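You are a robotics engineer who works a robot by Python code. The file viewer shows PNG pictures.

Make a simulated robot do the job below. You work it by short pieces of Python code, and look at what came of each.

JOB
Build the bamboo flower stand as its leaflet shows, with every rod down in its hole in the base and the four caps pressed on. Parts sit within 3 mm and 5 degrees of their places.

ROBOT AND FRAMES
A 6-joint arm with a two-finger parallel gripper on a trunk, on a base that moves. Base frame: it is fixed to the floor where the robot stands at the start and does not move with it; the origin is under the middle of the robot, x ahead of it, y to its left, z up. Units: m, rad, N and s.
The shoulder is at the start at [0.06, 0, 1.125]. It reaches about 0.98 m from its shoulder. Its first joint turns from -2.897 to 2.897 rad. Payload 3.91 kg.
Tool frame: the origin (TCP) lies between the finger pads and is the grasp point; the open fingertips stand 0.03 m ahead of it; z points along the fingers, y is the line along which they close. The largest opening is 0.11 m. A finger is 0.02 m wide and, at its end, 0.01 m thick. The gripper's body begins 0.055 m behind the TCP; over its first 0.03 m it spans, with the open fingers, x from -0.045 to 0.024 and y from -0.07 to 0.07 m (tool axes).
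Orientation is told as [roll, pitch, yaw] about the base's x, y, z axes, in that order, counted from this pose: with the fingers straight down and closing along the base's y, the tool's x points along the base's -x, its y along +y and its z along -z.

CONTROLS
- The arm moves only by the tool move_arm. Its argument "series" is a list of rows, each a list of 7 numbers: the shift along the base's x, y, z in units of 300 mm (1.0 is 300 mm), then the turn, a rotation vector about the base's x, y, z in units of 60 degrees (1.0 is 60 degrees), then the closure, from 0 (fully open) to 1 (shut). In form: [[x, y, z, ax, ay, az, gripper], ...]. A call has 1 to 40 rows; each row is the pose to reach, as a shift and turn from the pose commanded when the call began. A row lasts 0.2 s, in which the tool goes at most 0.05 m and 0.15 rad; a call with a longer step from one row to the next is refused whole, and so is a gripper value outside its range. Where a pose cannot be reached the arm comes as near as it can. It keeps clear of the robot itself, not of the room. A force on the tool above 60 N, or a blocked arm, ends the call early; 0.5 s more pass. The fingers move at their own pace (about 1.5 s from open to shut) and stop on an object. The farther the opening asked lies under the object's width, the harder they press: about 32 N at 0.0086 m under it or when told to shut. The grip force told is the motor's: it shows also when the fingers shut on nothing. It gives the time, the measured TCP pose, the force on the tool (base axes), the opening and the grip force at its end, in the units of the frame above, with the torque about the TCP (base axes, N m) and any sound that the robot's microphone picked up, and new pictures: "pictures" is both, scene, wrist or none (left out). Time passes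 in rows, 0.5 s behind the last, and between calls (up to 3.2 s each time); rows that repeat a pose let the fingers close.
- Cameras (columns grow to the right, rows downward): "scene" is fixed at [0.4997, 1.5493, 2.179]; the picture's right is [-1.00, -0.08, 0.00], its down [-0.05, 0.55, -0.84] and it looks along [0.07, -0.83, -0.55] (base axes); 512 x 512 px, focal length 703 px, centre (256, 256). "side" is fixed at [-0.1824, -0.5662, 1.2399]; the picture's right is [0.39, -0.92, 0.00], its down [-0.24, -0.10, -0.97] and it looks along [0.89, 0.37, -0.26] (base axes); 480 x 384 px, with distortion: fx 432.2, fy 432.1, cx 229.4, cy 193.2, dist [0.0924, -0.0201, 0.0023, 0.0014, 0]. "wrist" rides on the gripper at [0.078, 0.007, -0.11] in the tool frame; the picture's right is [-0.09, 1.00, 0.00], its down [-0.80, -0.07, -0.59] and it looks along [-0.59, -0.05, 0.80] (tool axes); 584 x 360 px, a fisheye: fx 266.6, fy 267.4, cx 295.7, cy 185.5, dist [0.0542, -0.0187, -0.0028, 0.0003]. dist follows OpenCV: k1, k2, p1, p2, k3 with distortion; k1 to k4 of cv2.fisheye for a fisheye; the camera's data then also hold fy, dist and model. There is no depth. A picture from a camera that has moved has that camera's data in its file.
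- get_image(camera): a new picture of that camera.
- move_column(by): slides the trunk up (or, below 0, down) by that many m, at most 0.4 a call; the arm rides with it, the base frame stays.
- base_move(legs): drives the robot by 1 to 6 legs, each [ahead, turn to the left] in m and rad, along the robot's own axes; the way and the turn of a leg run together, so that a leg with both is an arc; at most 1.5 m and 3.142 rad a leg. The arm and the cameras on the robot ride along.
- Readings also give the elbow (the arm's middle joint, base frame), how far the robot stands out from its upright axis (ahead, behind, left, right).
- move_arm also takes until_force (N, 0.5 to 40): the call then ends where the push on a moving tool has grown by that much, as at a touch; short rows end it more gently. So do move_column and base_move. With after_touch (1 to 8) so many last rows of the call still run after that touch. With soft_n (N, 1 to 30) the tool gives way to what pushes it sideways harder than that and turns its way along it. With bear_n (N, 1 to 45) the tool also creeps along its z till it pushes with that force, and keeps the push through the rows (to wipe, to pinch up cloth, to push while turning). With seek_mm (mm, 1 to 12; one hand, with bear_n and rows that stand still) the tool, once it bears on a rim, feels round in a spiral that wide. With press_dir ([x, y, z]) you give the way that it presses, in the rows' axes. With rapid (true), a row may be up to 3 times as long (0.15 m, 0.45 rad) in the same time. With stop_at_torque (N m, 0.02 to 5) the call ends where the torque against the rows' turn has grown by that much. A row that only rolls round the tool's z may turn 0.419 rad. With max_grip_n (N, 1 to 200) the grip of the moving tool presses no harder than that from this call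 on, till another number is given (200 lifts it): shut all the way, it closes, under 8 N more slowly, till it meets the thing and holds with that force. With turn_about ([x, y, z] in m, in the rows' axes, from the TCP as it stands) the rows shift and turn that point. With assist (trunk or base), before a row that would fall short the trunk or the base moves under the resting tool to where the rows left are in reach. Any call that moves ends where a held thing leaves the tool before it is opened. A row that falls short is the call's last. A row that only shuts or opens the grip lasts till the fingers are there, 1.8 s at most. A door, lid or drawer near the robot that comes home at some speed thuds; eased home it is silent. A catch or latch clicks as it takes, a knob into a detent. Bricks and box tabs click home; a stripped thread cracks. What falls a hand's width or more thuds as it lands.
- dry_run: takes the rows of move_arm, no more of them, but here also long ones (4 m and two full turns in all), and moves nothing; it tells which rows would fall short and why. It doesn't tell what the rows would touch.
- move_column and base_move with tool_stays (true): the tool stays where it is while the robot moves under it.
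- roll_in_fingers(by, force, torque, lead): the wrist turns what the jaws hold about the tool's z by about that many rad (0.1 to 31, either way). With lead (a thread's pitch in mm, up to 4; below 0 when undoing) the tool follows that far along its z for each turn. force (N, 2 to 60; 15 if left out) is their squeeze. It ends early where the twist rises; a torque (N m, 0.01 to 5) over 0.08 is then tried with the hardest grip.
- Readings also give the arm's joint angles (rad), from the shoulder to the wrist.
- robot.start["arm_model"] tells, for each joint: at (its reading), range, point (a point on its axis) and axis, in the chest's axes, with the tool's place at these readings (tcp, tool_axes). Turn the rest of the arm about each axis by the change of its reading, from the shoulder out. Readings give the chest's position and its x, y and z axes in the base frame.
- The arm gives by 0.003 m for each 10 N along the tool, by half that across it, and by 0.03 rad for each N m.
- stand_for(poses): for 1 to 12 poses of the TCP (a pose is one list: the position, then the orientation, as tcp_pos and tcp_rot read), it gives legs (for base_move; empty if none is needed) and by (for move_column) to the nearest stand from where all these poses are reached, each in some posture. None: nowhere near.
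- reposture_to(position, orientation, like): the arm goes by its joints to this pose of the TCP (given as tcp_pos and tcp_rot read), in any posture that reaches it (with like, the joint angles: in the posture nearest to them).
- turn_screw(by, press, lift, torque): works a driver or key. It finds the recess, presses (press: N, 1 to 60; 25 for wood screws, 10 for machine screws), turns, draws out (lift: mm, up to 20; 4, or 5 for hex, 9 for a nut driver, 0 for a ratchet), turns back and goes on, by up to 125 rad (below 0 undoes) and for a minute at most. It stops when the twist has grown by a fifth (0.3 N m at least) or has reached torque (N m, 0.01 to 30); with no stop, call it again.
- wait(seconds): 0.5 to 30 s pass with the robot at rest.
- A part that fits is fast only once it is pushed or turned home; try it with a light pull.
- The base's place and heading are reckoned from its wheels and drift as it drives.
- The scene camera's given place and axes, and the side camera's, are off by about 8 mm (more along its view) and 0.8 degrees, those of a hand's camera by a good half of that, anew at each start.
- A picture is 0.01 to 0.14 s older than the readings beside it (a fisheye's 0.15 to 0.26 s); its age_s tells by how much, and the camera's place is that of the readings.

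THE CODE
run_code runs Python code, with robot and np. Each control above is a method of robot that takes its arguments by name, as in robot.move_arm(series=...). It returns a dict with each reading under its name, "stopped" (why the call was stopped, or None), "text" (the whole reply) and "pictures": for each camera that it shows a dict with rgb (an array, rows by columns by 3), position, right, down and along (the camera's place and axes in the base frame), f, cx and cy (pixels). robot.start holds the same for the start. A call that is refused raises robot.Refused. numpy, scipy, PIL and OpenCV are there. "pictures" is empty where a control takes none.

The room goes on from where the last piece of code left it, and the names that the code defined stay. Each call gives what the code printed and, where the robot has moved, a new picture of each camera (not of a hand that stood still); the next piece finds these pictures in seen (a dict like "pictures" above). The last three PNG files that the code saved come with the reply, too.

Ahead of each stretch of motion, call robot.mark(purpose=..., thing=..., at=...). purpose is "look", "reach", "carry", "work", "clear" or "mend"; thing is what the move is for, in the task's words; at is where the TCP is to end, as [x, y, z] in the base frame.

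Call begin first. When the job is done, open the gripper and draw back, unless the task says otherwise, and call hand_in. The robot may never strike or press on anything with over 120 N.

Request:
begin()

```text
The code runs in /workdir/runs/start0.
t: 0.0
tcp_pos: [0.3686, -0.2233, 1.1735]
tcp_rot: [-0.001, 0.001, -0.001]
contact_force: [-0.9, -0.2, -0.6]
wrist_torque: [0.01, 0.05, -0.03]
finger_gap: 0.11
grasp_force: 0.1
joint angles: [0.625, 0.0, 0.0, 2.077, -0.002, 1.066, -0.623]
elbow: [0.0882, -0.0218, 1.5264]
trunk travel left (down, up): [-0.55, 0.06]
robot x, y, heading: [0.0019, 0.0031, 0.005]
stands out: [0.425, 0.26, 0.263, 0.292]
chest position: [-0.0002, -0.0006, 1.1253]
chest axes: [[1.0, 0.0, 0.0], [0.0, 1.0, 0.0], [0.0, 0.0, 1.0]]
at 0 s; pictures: scene, wrist, side
```

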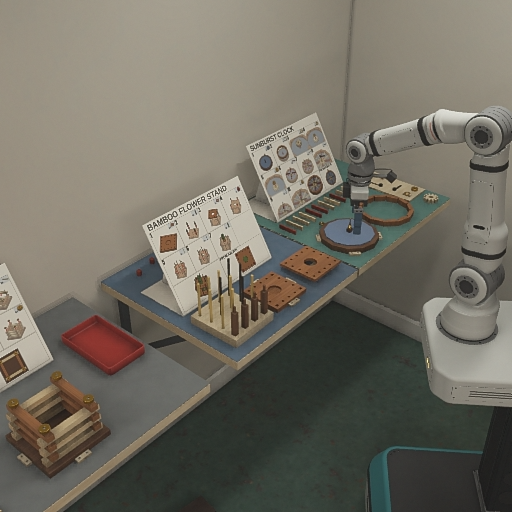

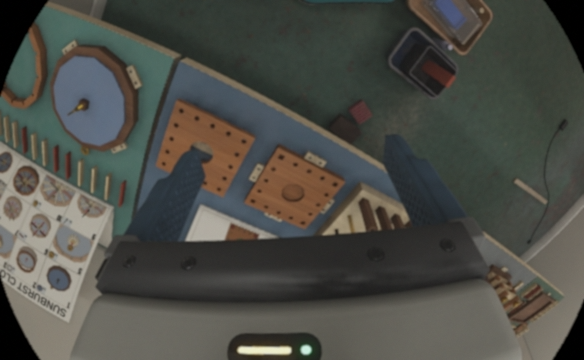

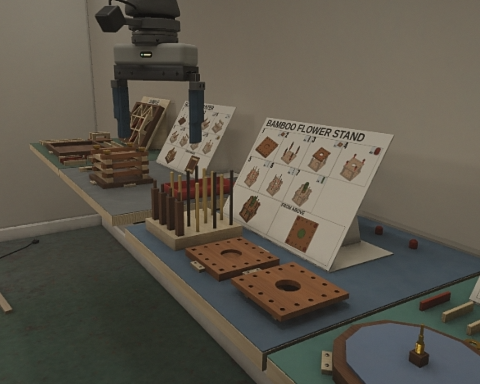

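```python
from PIL import Image
import cv2, os, json
s=robot.start
print(s.keys())
for k,v in s.items():
    if k!='pictures': print(k,v)
for c,p in s['pictures'].items():
    print(c,{k:(v if k!='rgb' else v.shape) for k,v in p.items()})
def crop(p,box,sc,name):
    im=Image.fromarray(p['rgb'] if isinstance(p,dict) else p).crop(box)
    im=im.resize((int(im.width*sc),int(im.height*sc)),Image.BICUBIC); im.save(name)
P=s['pictures']
crop(P['side'],(220,100,420,290),5,'a.png')
crop(P['scene'],(120,160,360,370),4.5,'b.png')
crop(P['side'],(130,150,370,340),4.5,'c.png')
print(os.listdir('.'))
```

```text
dict_keys(['stopped', 'text', 't', 'tcp_pos', 'tcp_rot', 'contact_force', 'wrist_torque', 'finger_gap', 'grasp_force', 'joint angles', 'elbow', 'trunk travel left (down, up)', 'robot x, y, heading', 'stands out', 'chest position', 'chest axes', 'pictures', 'arm_model'])
stopped None
text t: 0.0
tcp_pos: [0.3686, -0.2233, 1.1735]
tcp_rot: [-0.001, 0.001, -0.001]
contact_force: [-0.9, -0.2, -0.6]
wrist_torque: [0.01, 0.05, -0.03]
finger_gap: 0.11
grasp_force: 0.1
joint angles: [0.625, 0.0, 0.0, 2.077, -0.002, 1.066, -0.623]
elbow: [0.0882, -0.0218, 1.5264]
trunk travel left (down, up): [-0.55, 0.06]
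robot x, y, heading: [0.0019, 0.0031, 0.005]
stands out: [0.425, 0.26, 0.263, 0.292]
chest position: [-0.0002, -0.0006, 1.1253]
chest axes: [[1.0, 0.0, 0.0], [0.0, 1.0, 0.0], [0.0, 0.0, 1.0]]
t 0.0
tcp_pos [0.3686, -0.2233, 1.1735]
tcp_rot [-0.001, 0.001, -0.001]
contact_force [-0.9, -0.2, -0.6]
wrist_torque [0.01, 0.05, -0.03]
finger_gap 0.11
grasp_force 0.1
joint angles [0.625, 0.0, 0.0, 2.077, -0.002, 1.066, -0.623]
elbow [0.0882, -0.0218, 1.5264]
trunk travel left (down, up) [-0.55, 0.06]
robot x, y, heading [0.0019, 0.0031, 0.005]
stands out [0.425, 0.26, 0.263, 0.292]
chest position [-0.0002, -0.0006, 1.1253]
chest axes [[1.0, 0.0, 0.0], [0.0, 1.0, 0.0], [0.0, 0.0, 1.0]]
arm_model {'at': [0.6243, -0.0007, 0.0, 2.07712, -0.00192, 1.0657, -0.62343], 'range': [[-2.86234, 2.86234], [-1.46608, 2.05949], [0.0, 0.0], [0.03491, 2.56563], [-2.86234, 2.86234], [-2.00713, 2.00713], [-3.00197, 3.00197]], 'point': [[0.06, 0.0, -0.1598], [0.06, 0.0, 0.0002], [0.0599, 0.0, 0.1202], [0.0904, -0.0219, 0.4002], [0.1893, -0.0932, 0.3759], [0.3679, -0.2218, 0.2541], [0.3678, -0.2219, 0.1841]], 'axis': [[0.0, 0.0, -1.0], [0.5845, 0.8114, 0.0], [0.0, 0.0, 0.0], [0.5845, 0.8114, 0.0], [0.7099, -0.5114, -0.4843], [0.5837, 0.812, -0.0017], [-0.0014, -0.0011, -1.0]], 'slides': [False, False, False, False, False, False, False], 'tcp': [0.3676, -0.2221, 0.0491], 'tool_axes': [[-1.0, -0.0002, 0.0014], [-0.0002, 1.0, -0.0011], [-0.0014, -0.0011, -1.0]]}
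scene {'position': array([0.4997, 1.5493, 2.179 ]), 'right': array([-0.9966, -0.0828,  0.    ]), 'down': array([-0.0454,  0.5461, -0.8365]), 'along': array([ 0.0693, -0.8336, -0.548 ]), 'f': 703.4, 'cx': 256.0, 'cy': 256.0, 'age_s': 0.02, 'rgb': (512, 512, 3)}
wrist {'position': array([ 0.2905, -0.2149,  1.285 ]), 'right': array([ 0.0876,  0.9961, -0.0022]), 'down': array([ 0.8015, -0.0692,  0.594 ]), 'along': array([ 0.5915, -0.0538, -0.8045]), 'f': 266.6, 'cx': 295.7, 'cy': 185.5, 'fy': 267.4, 'dist': array([ 0.0542, -0.0187, -0.0028,  0.0003]), 'model': 'fisheye', 'age_s': 0.238, 'rgb': (360, 584, 3)}
side {'position': array([-0.1824, -0.5662,  1.2399]), 'right': array([ 0.3872, -0.922 ,  0.    ]), 'down': array([-0.2371, -0.0996, -0.9664]), 'along': array([ 0.891 ,  0.3742, -0.2572]), 'f': 432.2, 'cx': 229.4, 'cy': 193.2, 'fy': 432.1, 'dist': array([ 0.0924, -0.0201,  0.0023,  0.0014,  0.    ]), 'model': 'radial', 'age_s': 0.041, 'rgb': (384, 480, 3)}
['now.json', '.link', '.new', 'a.png', '.mark', 'c.png', '.shown', 'printed.txt', 'pics', 'b.png']
at 0 s; pictures: a.png, b.png, c.png
```

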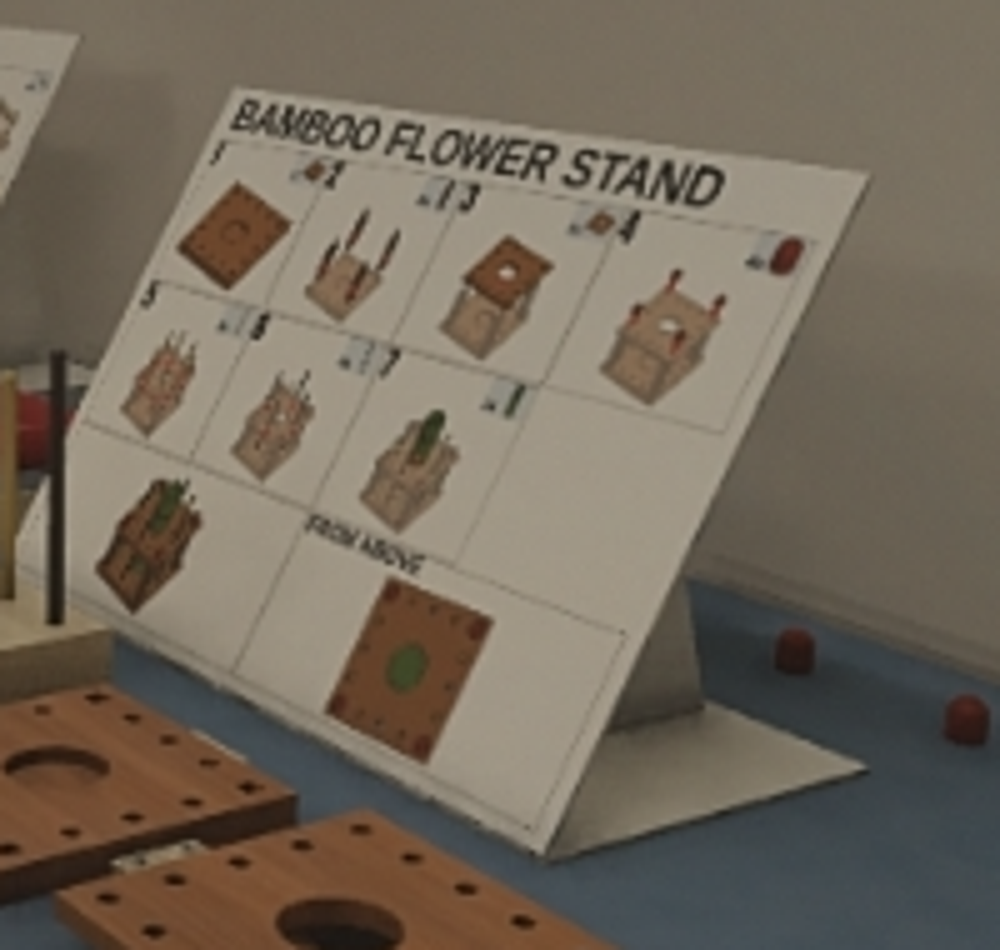

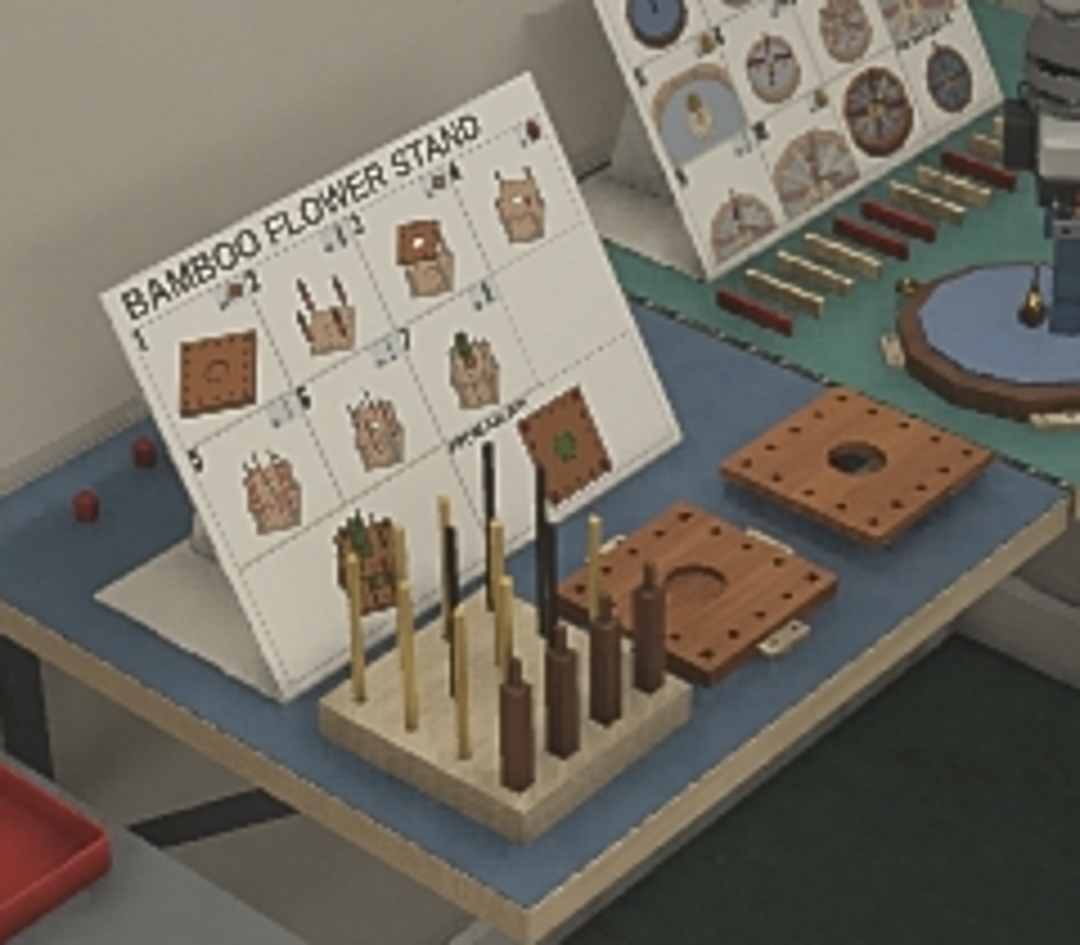

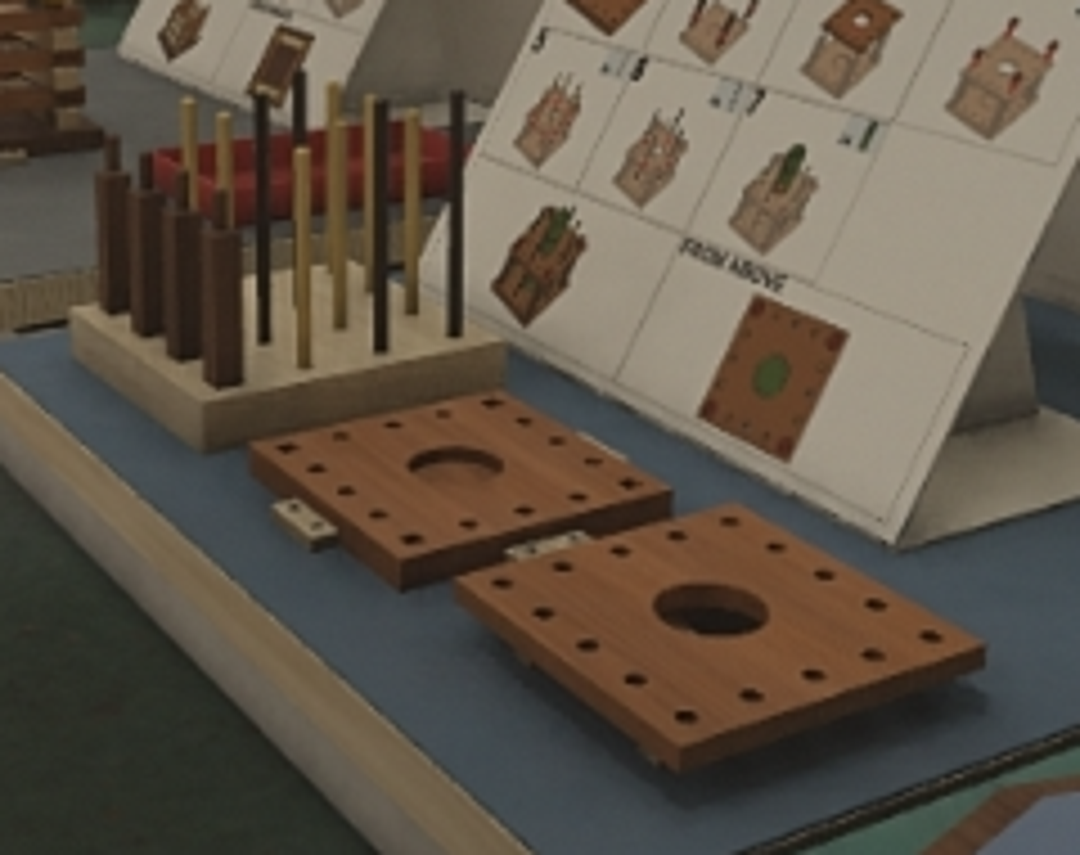

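```python
from scipy.spatial.transform import Rotation as Rot
from scipy.optimize import least_squares
np.set_printoptions(precision=4,suppress=True,linewidth=160)
def camR(p): return np.array([p['right'],p['down'],p['along']])
def proj(p,X):
    X=np.atleast_2d(np.array(X,float))
    c=(X-p['position'])@camR(p).T
    fx=p['f'];fy=p.get('fy',fx);m=p.get('model')
    if m=='fisheye':
        r=np.hypot(c[:,0],c[:,1]);th=np.arctan2(r,c[:,2]);k=p['dist']
        td=th*(1+k[0]*th**2+k[1]*th**4+k[2]*th**6+k[3]*th**8)
        x=c[:,0]/np.maximum(r,1e-12)*td;y=c[:,1]/np.maximum(r,1e-12)*td
    else:
        x=c[:,0]/c[:,2];y=c[:,1]/c[:,2]
        if m=='radial':
            k1,k2,p1,p2,k3=p['dist'];r2=x*x+y*y;g=1+k1*r2+k2*r2**2+k3*r2**3
            x,y=x*g+2*p1*x*y+p2*(r2+2*x*x),y*g+p1*(r2+2*y*y)+2*p2*x*y
    return np.stack([fx*x+p['cx'],fy*y+p['cy']],1)
def ray(p,uv):
    uv=np.atleast_2d(np.array(uv,float));fx=p['f'];fy=p.get('fy',fx);m=p.get('model')
    x=(uv[:,0]-p['cx'])/fx;y=(uv[:,1]-p['cy'])/fy
    if m=='fisheye':
        td=np.hypot(x,y);k=p['dist'];th=td.copy()
        for _ in range(30): th=td/(1+k[0]*th**2+k[1]*th**4+k[2]*th**6+k[3]*th**8)
        s_=np.sin(th)/np.maximum(td,1e-12);c=np.stack([x*s_,y*s_,np.cos(th)],1)
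    else:
        if m=='radial':
            K=np.array([[fx,0,p['cx']],[0,fy,p['cy']],[0,0,1]])
            u=cv2.undistortPoints(uv.reshape(-1,1,2),K,np.array(p['dist'])).reshape(-1,2);x,y=u[:,0],u[:,1]
        c=np.stack([x,y,np.ones_like(x)],1);c/=np.linalg.norm(c,axis=1,keepdims=True)
    return c@camR(p)
def onz(p,uv,z):
    d=ray(p,uv);t=(z-p['position'][2])/d[:,2];return p['position']+d*t[:,None]
def tri(obs):
    A=np.zeros((3,3));b=np.zeros(3)
    for p,uv in obs:
        d=ray(p,uv)[0];M=np.eye(3)-np.outer(d,d);A+=M;b+=M@p['position']
    X=np.linalg.solve(A,b);return X,[np.round(proj(p,X)[0]-uv,1) for p,uv in obs]
def cu(box,sc,x,y): return np.array([box[0]+x/sc-0.5,box[1]+y/sc-0.5])
P0=P
sb=lambda x,y:cu((120,160),4.5,x,y); sc_=lambda x,y:cu((130,150),4.5,x,y); sa=lambda x,y:cu((220,100),5,x,y)
pts={'base_c_fl':(sb(707,653),sc_(288,448)),'base_c_fr':(sb(808,580),sc_(411,539)),'base_c_br':(sb(685,516),sc_(628,484)),
'top_fl':(sb(876,523),sc_(502,583)),'top_fr':(sb(966,455),sc_(686,716)),'top_br':(sb(845,399),sc_(931,636)),'top_bl':(sb(749,463),sc_(729,521)),
'leaf_tl':(sb(101,293),sa(234,88)),'leaf_tr':(sb(529,72),sa(869,174)),'leaf_br':(sb(682,440),sa(545,856)),
'post0':(sb(514,660),sc_(112,138)),'post3':(sb(650,565),sc_(220,190)),'rack_fr':(sb(691,684),sc_(204,404)),'rack_fl':(sb(525,810),sc_(71,310))}
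for k,(a,b) in pts.items(): print(k,*tri([(P['scene'],a),(P['side'],b)]))
print('caps side',onz(P['side'],[sa(795,668),sa(967,738)],0.9))
crop(P['wrist'],(140,60,440,260),4,'a.png')
crop(P['scene'],(90,200,230,330),7,'b.png')
crop(P['side'],(340,190,480,300),7,'c.png')
```

```text
base_c_fl [ 0.5807 -0.1603  0.8851] [array([-0.6, -0.9]), array([-1.1,  1.2])]
base_c_fr [ 0.5153 -0.2529  0.883 ] [array([-0.6, -0.9]), array([-1.2,  1.3])]
base_c_br [ 0.6054 -0.3213  0.8845] [array([-0.4, -0.7]), array([-0.8,  1. ])]
top_fl [ 0.4695 -0.3118  0.8941] [array([-0.7, -1. ]), array([-1.5,  1.8])]
top_fr [ 0.4042 -0.4054  0.893 ] [array([-0.5, -0.8]), array([-1.3,  1.6])]
top_br [ 0.4942 -0.4728  0.8941] [array([-0.4, -0.8]), array([-1.1,  1.4])]
top_bl [ 0.5623 -0.379   0.8945] [array([-0.4, -0.7]), array([-0.9,  1.2])]
leaf_tl [ 0.9791 -0.1878  1.1321] [array([-0.3, -1. ]), array([-0.6,  1. ])]
leaf_tr [ 0.7354 -0.5284  1.1294] [array([-0.1, -0.4]), array([-0.5,  0.7])]
leaf_br [ 0.615  -0.4395  0.8722] [array([-0.4, -0.7]), array([-0.9,  1.2])]
post0 [0.6923 0.0022 0.9964] [array([-0.7, -1.3]), array([-1.1,  1.3])]
post3 [ 0.6164 -0.1063  0.9962] [array([-0.8, -1.4]), array([-1.4,  1.7])]
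rack_fr [ 0.5888 -0.1104  0.8969] [array([-0.7, -1. ]), array([-1.2,  1.3])]
rack_fl [0.6843 0.0283 0.8983] [array([-0.7, -1.1]), array([-1. ,  1.1])]
caps side [[ 0.8039 -0.5158  0.9   ]
 [ 0.7448 -0.5862  0.9   ]]
at 0 s; pictures: a.png, b.png, c.png
```

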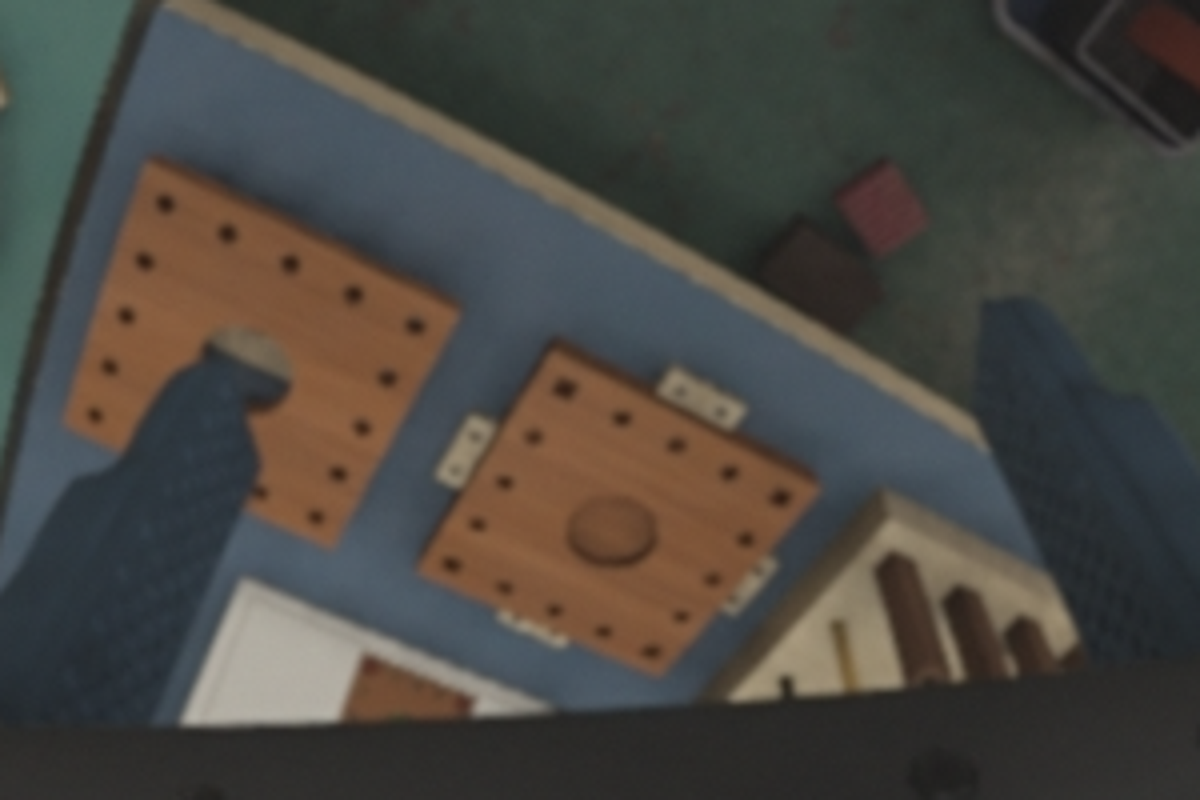

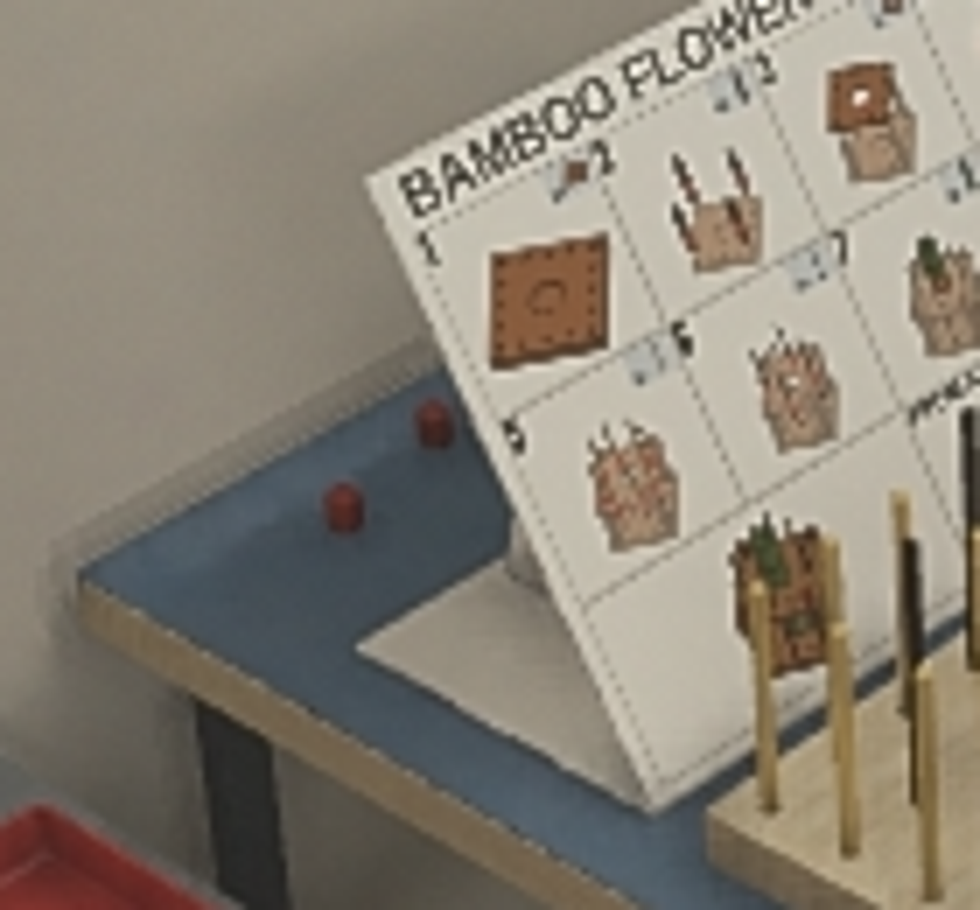

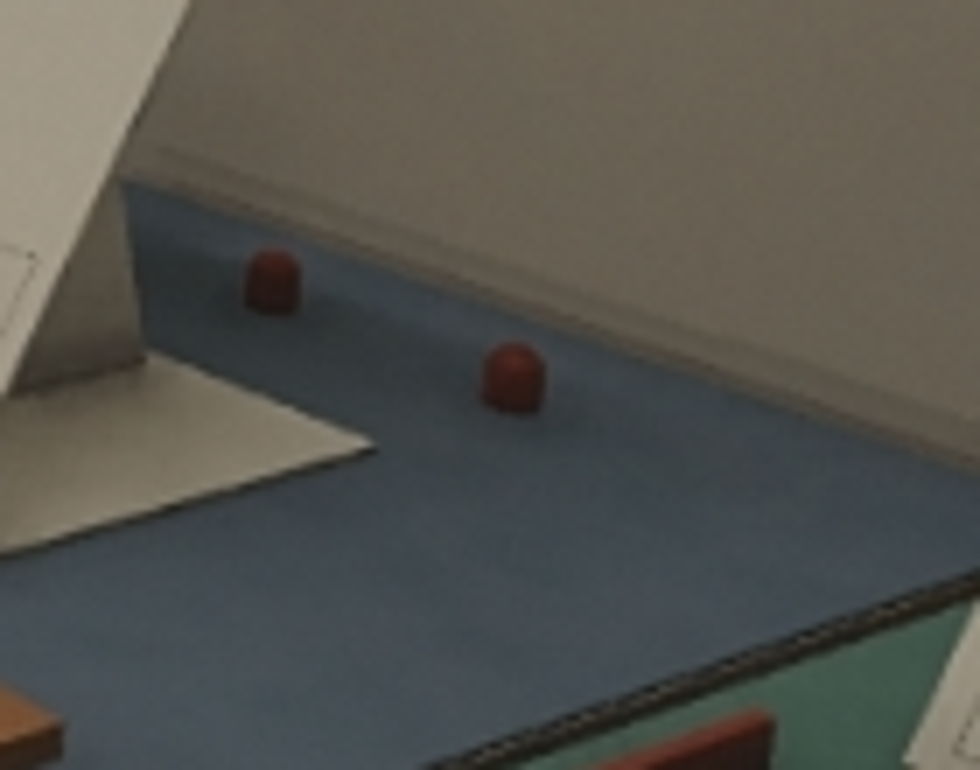

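```python
th=np.radians(-35.3);U=np.array([np.cos(th),np.sin(th),0]);V=np.array([-np.sin(th),np.cos(th),0])
def uvz(X): X=np.atleast_2d(X);return np.stack([X@U,X@V,X[:,2]],1)
def W(u,v,z): return u*U+v*V+np.array([0,0,z])
for k,(a,b) in pts.items(): print(k,uvz(tri([(P['scene'],a),(P['side'],b)])[0]))
zt=0.868
print('caps side',uvz(onz(P['side'],[cu((340,190),7,272,305),cu((340,190),7,513,403)],zt)))
print('caps scene',uvz(onz(P['scene'],[cu((90,200),7,343,520),cu((90,200),7,433,435)],zt)))
print('table corners scene',uvz(onz(P['scene'],[cu((90,200),7,80,575),sb(528,908),sb(1072,487)],zt)))
print('foot',uvz(onz(P['scene'],[cu((90,200),7,355,648),cu((90,200),7,652,812),cu((90,200),7,510,570)],zt)),uvz(onz(P['side'],[cu((340,190),7,376,445),cu((340,190),7,146,360),cu((340,190),7,120,180),cu((340,190),7,975,465)],zt)))
print('floor',uvz(onz(P['wrist'],[[360,110],[345,128],[420,62],[450,20],[530,190],[350,2]],0.02)))
# averaged pictures
def avg(cam,n=8):
    ps=[robot.get_image(camera=cam)['pictures'][cam] for _ in range(n)]
    q=dict(ps[-1]);q['rgb']=np.mean([p['rgb'].astype(float) for p in ps],0);print(cam,np.std(ps[0]['rgb'].astype(float)-ps[1]['rgb']));return q
S0=avg('side',6);C0=avg('scene',6)
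def rect(p,O,A,B,w,h):
    ii,jj=np.meshgrid((np.arange(w)+.5)/w,(np.arange(h)+.5)/h)
    X=O+ii.reshape(-1,1)*A+jj.reshape(-1,1)*B
    uv=proj(p,X).astype(np.float32)
    return cv2.remap(p['rgb'].astype(np.float32),uv[:,0].reshape(h,w),uv[:,1].reshape(h,w),cv2.INTER_CUBIC)
def sv(a,name,g=1.0): Image.fromarray(np.clip(a*g,0,255).astype(np.uint8)).save(name)
TL=tri([(P['scene'],pts['leaf_tl'][0]),(P['side'],pts['leaf_tl'][1])])[0];TR=tri([(P['scene'],pts['leaf_tr'][0]),(P['side'],pts['leaf_tr'][1])])[0];BR=tri([(P['scene'],pts['leaf_br'][0]),(P['side'],pts['leaf_br'][1])])[0]
sv(rect(S0,TL,TR-TL,BR-TR,1400,1000),'a.png',1.6);sv(rect(C0,TL,TR-TL,BR-TR,1400,1000),'b.png',1.3)
crop(np.clip(C0['rgb']*1.3,0,255).astype(np.uint8),(300,90,512,512),2.5,'c.png')
```

```text
base_c_fl [[0.5666 0.2048 0.8851]]
base_c_fr [[0.5667 0.0914 0.883 ]]
base_c_br [[0.6797 0.0876 0.8845]]
top_fl [[0.5634 0.0168 0.8941]]
top_fr [[ 0.5642 -0.0972  0.893 ]]
top_br [[ 0.6766 -0.1003  0.8941]]
top_bl [[0.6779 0.0156 0.8945]]
leaf_tl [[0.9076 0.4126 1.1321]]
leaf_tr [[ 0.9055 -0.0063  1.1294]]
leaf_br [[ 0.7559 -0.0033  0.8722]]
post0 [[0.5637 0.4018 0.9964]]
post3 [[0.5645 0.2694 0.9962]]
rack_fr [[0.5443 0.2501 0.8969]]
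rack_fl [[0.5421 0.4185 0.8983]]
caps side [[1.0271 0.1014 0.868 ]
 [1.0189 0.0011 0.868 ]]
caps scene [[1.0264 0.3504 0.868 ]
 [1.0471 0.2741 0.868 ]]
table corners scene [[ 1.0857  0.4583  0.868 ]
 [ 0.4986  0.4627  0.868 ]
 [ 0.4963 -0.1414  0.868 ]]
foot [[0.9462 0.4153 0.868 ]
 [0.7589 0.4139 0.868 ]
 [0.9371 0.3282 0.868 ]] [[ 0.9524  0.0003  0.868 ]
 [ 0.948   0.0868  0.868 ]
 [ 1.0925  0.2292  0.868 ]
 [ 1.094  -0.0996  0.868 ]]
floor [[ 0.5981  0.5028  0.02  ]
 [ 0.7206  0.4952  0.02  ]
 [ 0.2237  0.6068  0.02  ]
 [-0.0427  0.6021  0.02  ]
 [ 0.2817  2.0618  0.02  ]
 [ 0.1957  0.166   0.02  ]]
side 1.0846950048319417
scene 1.1095942703217325
at 0 s; pictures: a.png, b.png, c.png
```

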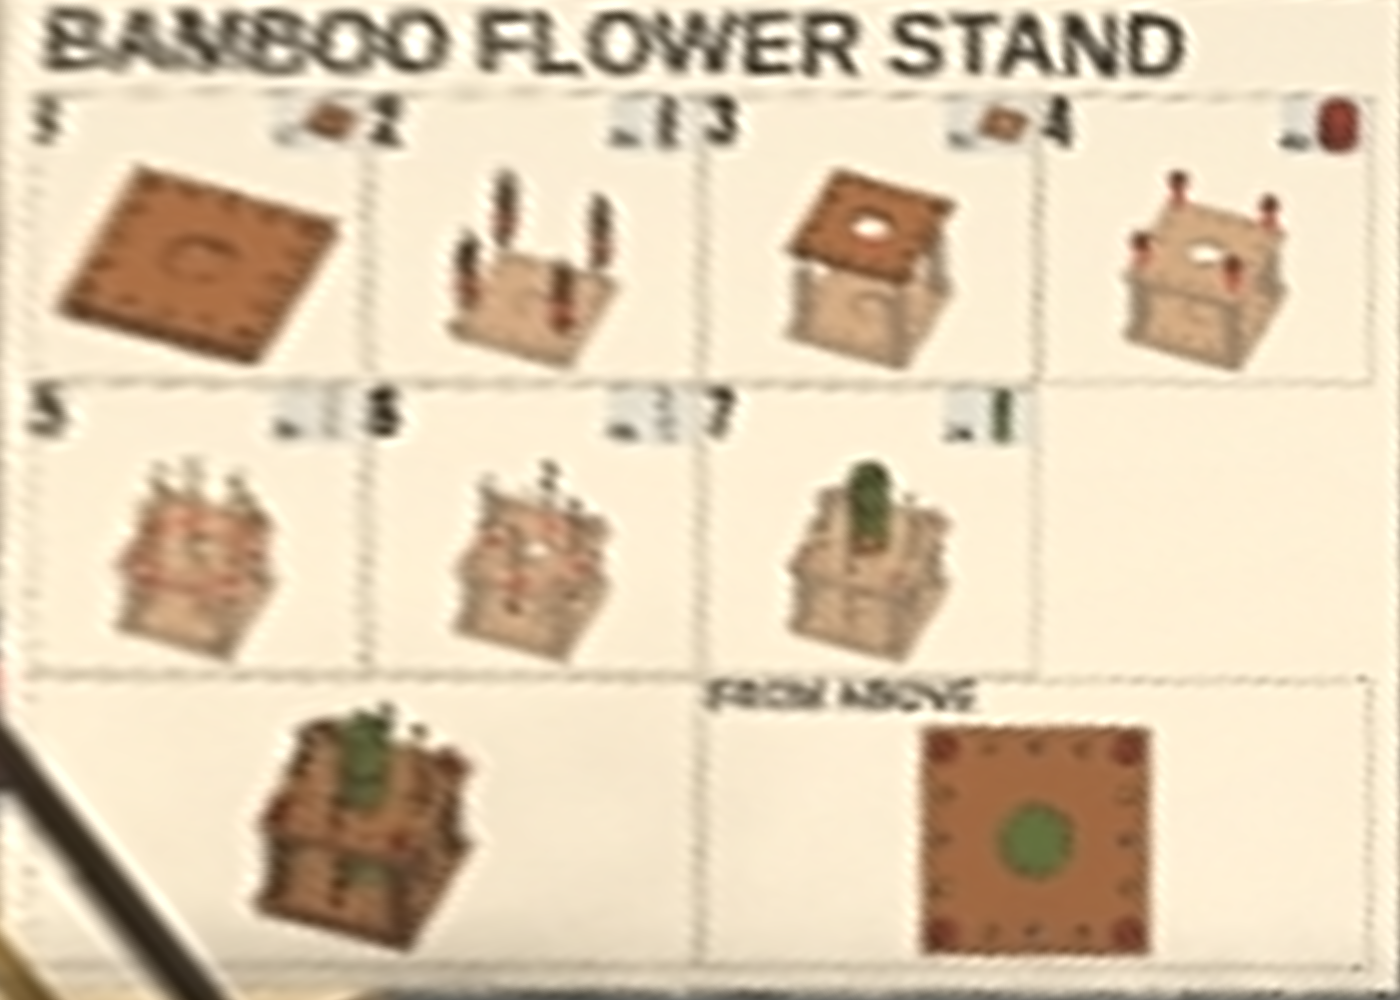

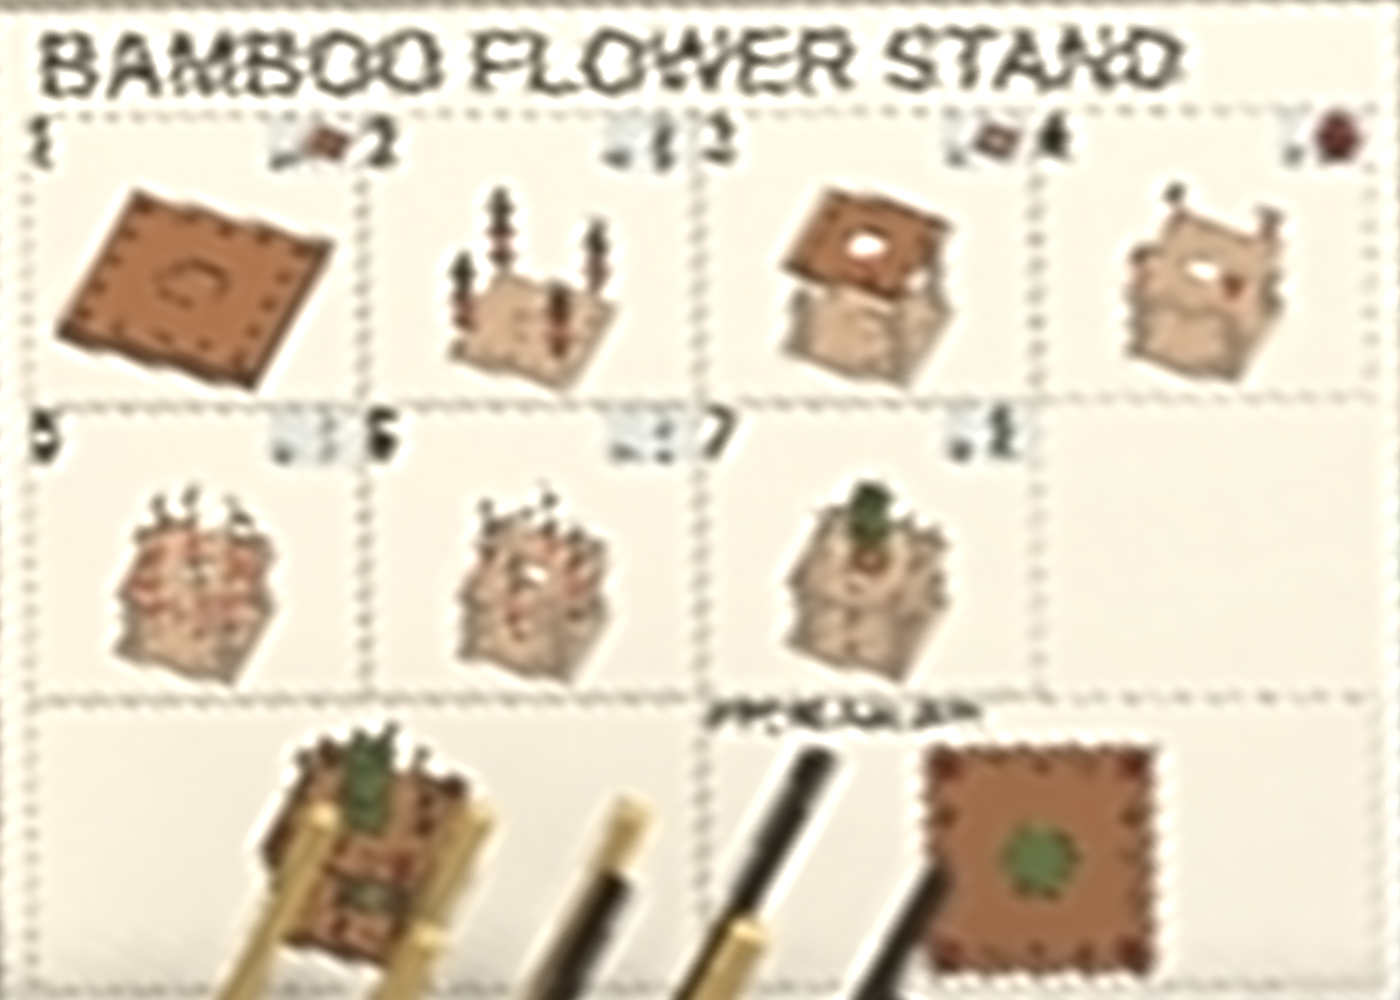

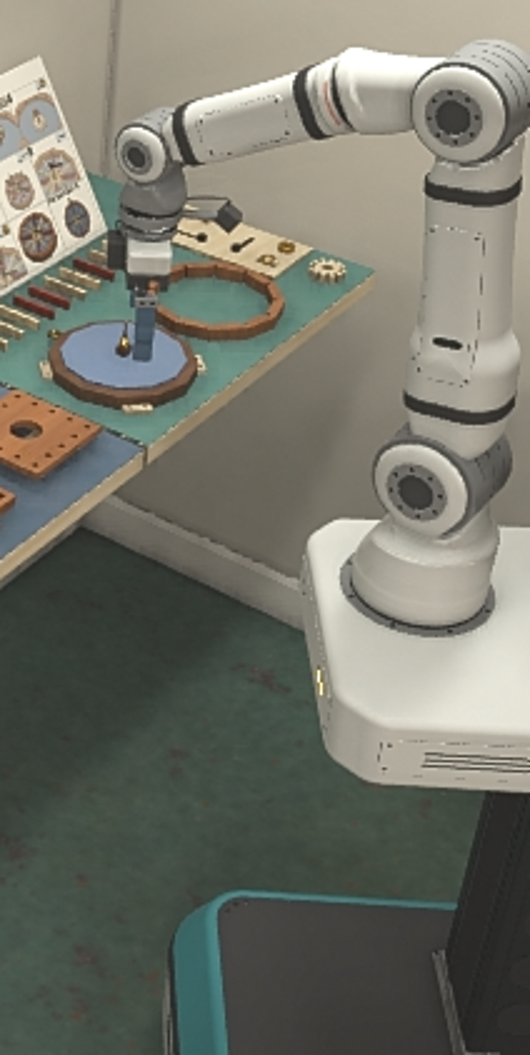

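```python
cb=lambda x,y:cu((300,90),2.5,x,y)
print('box top z.965',onz(P['scene'],[cb(305,545),cb(325,520),cb(327,690),cb(370,722),cb(529,730)],0.965))
# box lower edge assuming same xy
for z in (0.9,0.88,0.86,0.84): print(z,onz(P['scene'],[cb(328,752),cb(368,783)],z))
for z in (0.2,0.25,0.3): print('base',z,onz(P['scene'],[cb(175,940),cb(220,893),cb(455,903),cb(178,1050)],z))
print(proj(P['scene'],[[0.06,0,0.965],[0.06,0,1.125],[0.3686,-0.2233,1.1735]]))
w=P['wrist']
for z in (0.0,0.15,0.3): print(z,uvz(onz(w,[[388,60],[410,28],[458,62],[435,97],[408,5],[450,50],[492,15],[310,1],[390,1]],z)))
crop(np.clip(S0['rgb']*1.9,0,255).astype(np.uint8),(80,0,230,155),6.5,'a.png')
crop(np.clip(C0['rgb']*1.4,0,255).astype(np.uint8),(330,105,450,245),7,'b.png')
crop(np.clip(w['rgb']*1.5,0,255).astype(np.uint8),(0,0,584,360),2.4,'c.png')
```

```text
box top z.965 [[ 0.1639 -0.0709  0.965 ]
 [ 0.1355 -0.1209  0.965 ]
 [ 0.1691  0.1726  0.965 ]
 [ 0.1322  0.2167  0.965 ]
 [-0.023   0.2153  0.965 ]]
0.9 [[0.1619 0.1941 0.9   ]
 [0.1273 0.2354 0.9   ]]
0.88 [[0.1567 0.1729 0.88  ]
 [0.1215 0.2149 0.88  ]]
0.86 [[0.1514 0.1517 0.86  ]
 [0.1156 0.1943 0.86  ]]
0.84 [[0.1461 0.1305 0.84  ]
 [0.1098 0.1738 0.84  ]]
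base 0.2 [[ 0.2389 -0.1496  0.2   ]
 [ 0.1694 -0.2413  0.2   ]
 [-0.1674 -0.2506  0.2   ]
 [ 0.2444  0.0343  0.2   ]]
base 0.25 [[ 0.2455 -0.1067  0.25  ]
 [ 0.1777 -0.1961  0.25  ]
 [-0.1505 -0.2051  0.25  ]
 [ 0.2509  0.0726  0.25  ]]
base 0.3 [[ 0.2521 -0.0637  0.3   ]
 [ 0.1861 -0.1508  0.3   ]
 [-0.1337 -0.1596  0.3   ]
 [ 0.2573  0.1109  0.3   ]]
[[462.8564 325.1609]
 [472.721  277.2558]
 [352.6252 213.8691]]
0.0 [[ 0.3139  0.4742  0.    ]
 [ 0.1219  0.4693  0.    ]
 [ 0.0841  0.7905  0.    ]
 [ 0.31    0.811   0.    ]
 [ 0.039   0.3957  0.    ]
 [ 0.0681  0.7104  0.    ]
 [-0.2508  0.7879  0.    ]
 [ 0.2861  0.0178  0.    ]
 [ 0.0788  0.3157  0.    ]]
0.15 [[ 0.3194  0.418   0.15  ]
 [ 0.1498  0.4136  0.15  ]
 [ 0.1165  0.6973  0.15  ]
 [ 0.316   0.7154  0.15  ]
 [ 0.0767  0.3486  0.15  ]
 [ 0.1024  0.6266  0.15  ]
 [-0.1793  0.695   0.15  ]
 [ 0.2949  0.0148  0.15  ]
 [ 0.1118  0.278   0.15  ]]
0.3 [[ 0.325   0.3617  0.3   ]
 [ 0.1778  0.358   0.3   ]
 [ 0.1488  0.6042  0.3   ]
 [ 0.322   0.6199  0.3   ]
 [ 0.1143  0.3016  0.3   ]
 [ 0.1366  0.5428  0.3   ]
 [-0.1079  0.6022  0.3   ]
 [ 0.3036  0.0119  0.3   ]
 [ 0.1447  0.2402  0.3   ]]
at 0 s; pictures: a.png, b.png, c.png
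```

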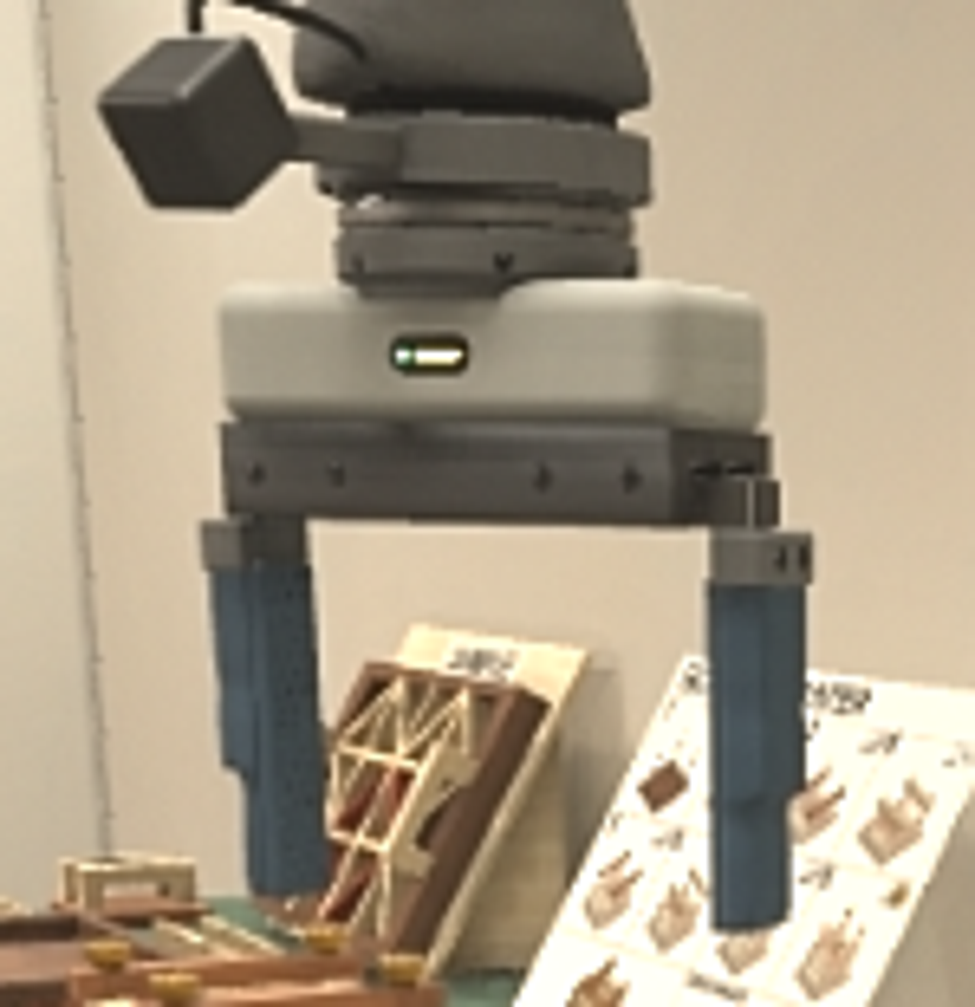

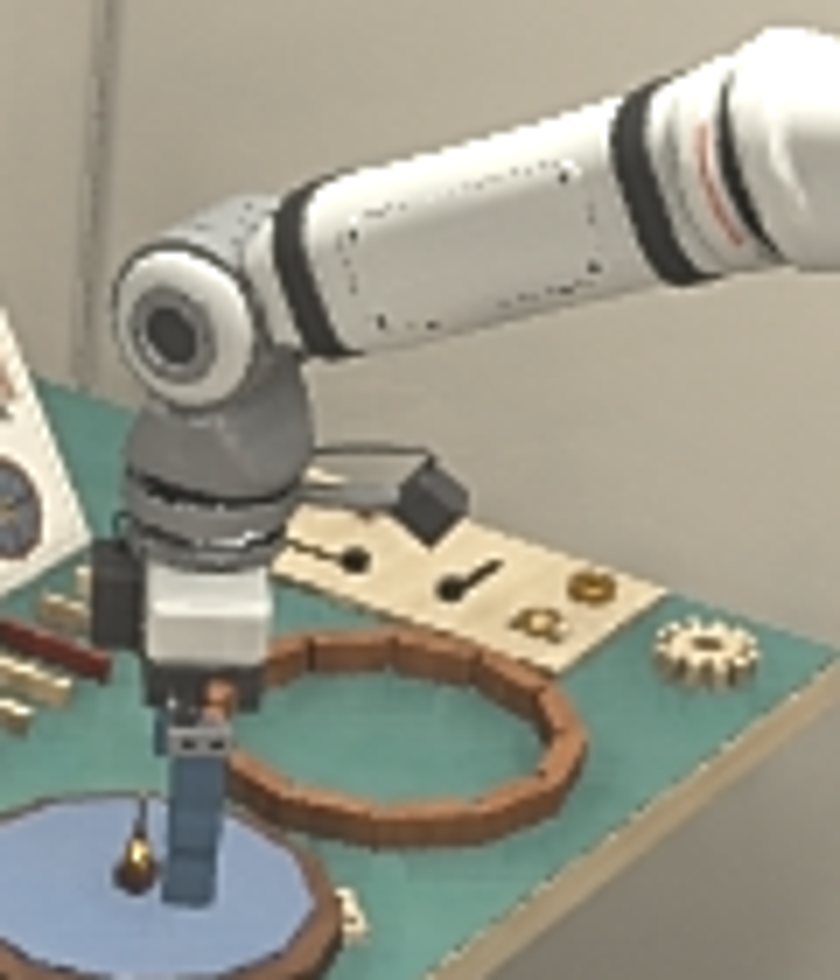

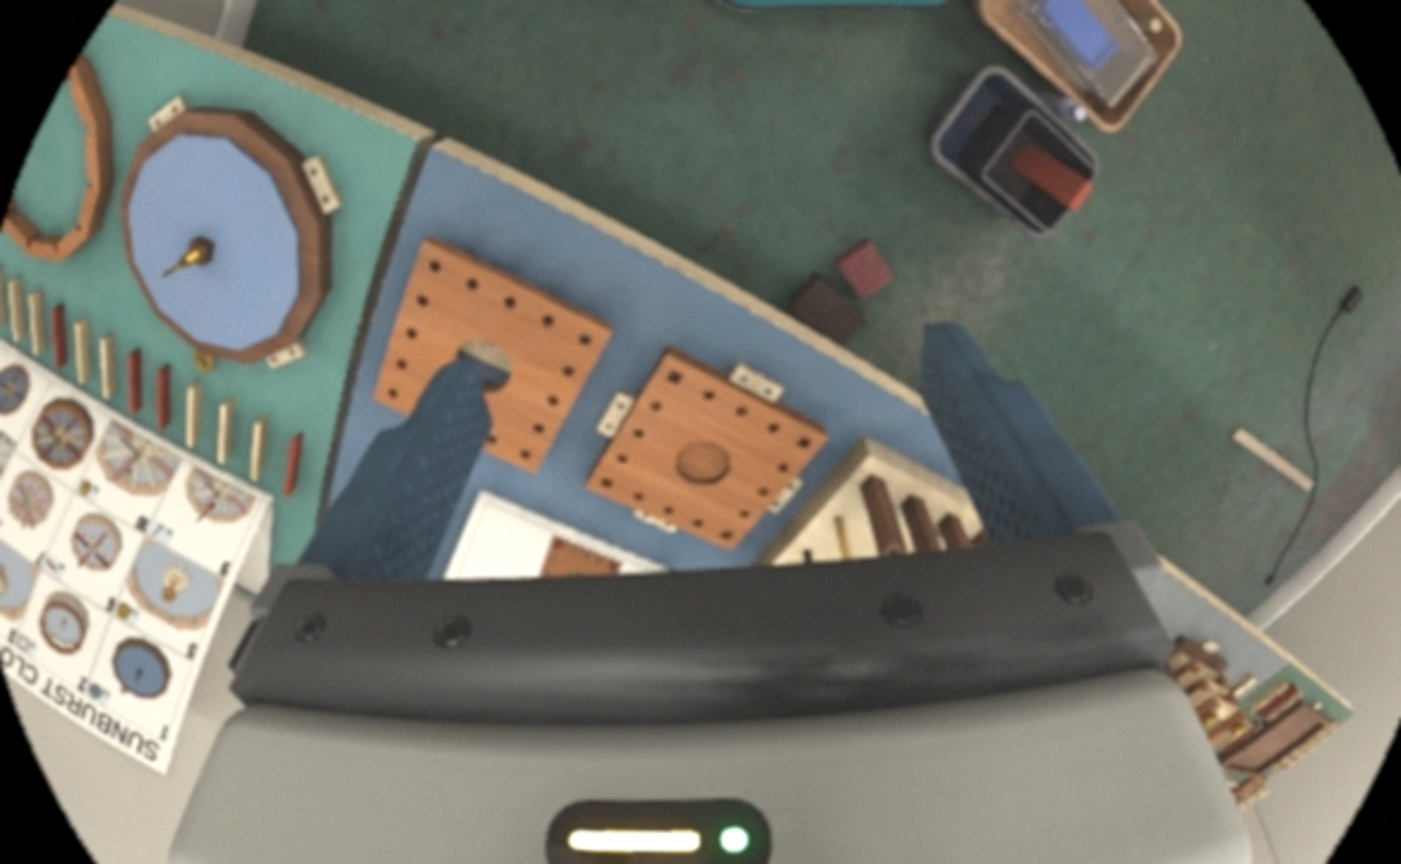

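```python
W0=avg('wrist',6)
print(W0['position'],w['position'],W0['along'],w['along'])
def topview(p,uc,vc,z,half,res=0.00025):
    n=int(2*half/res)
    return rect(p,W(uc+half,vc+half,z),-2*half*V,-2*half*U,n,n)
ims=[[topview(p,0.623,0.147,0.884,0.085,0.0004) for p in (W0,S0,C0)],[topview(p,0.620,-0.041,0.894,0.085,0.0004) for p in (W0,S0,C0)]]
sv(np.vstack([np.hstack(r) for r in ims]),'a.png',1.8)
crop(np.clip(S0['rgb']*1.9,0,255).astype(np.uint8),(140,160,250,260),11,'b.png')
crop(np.clip(C0['rgb']*1.5,0,255).astype(np.uint8),(185,250,285,350),11,'c.png')
```

```text
wrist 5.6768703498578725
[ 0.2905 -0.2149  1.285 ] [ 0.2905 -0.2149  1.285 ] [ 0.5915 -0.0538 -0.8045] [ 0.5915 -0.0538 -0.8045]
at 0 s; pictures: a.png, b.png, c.png
```

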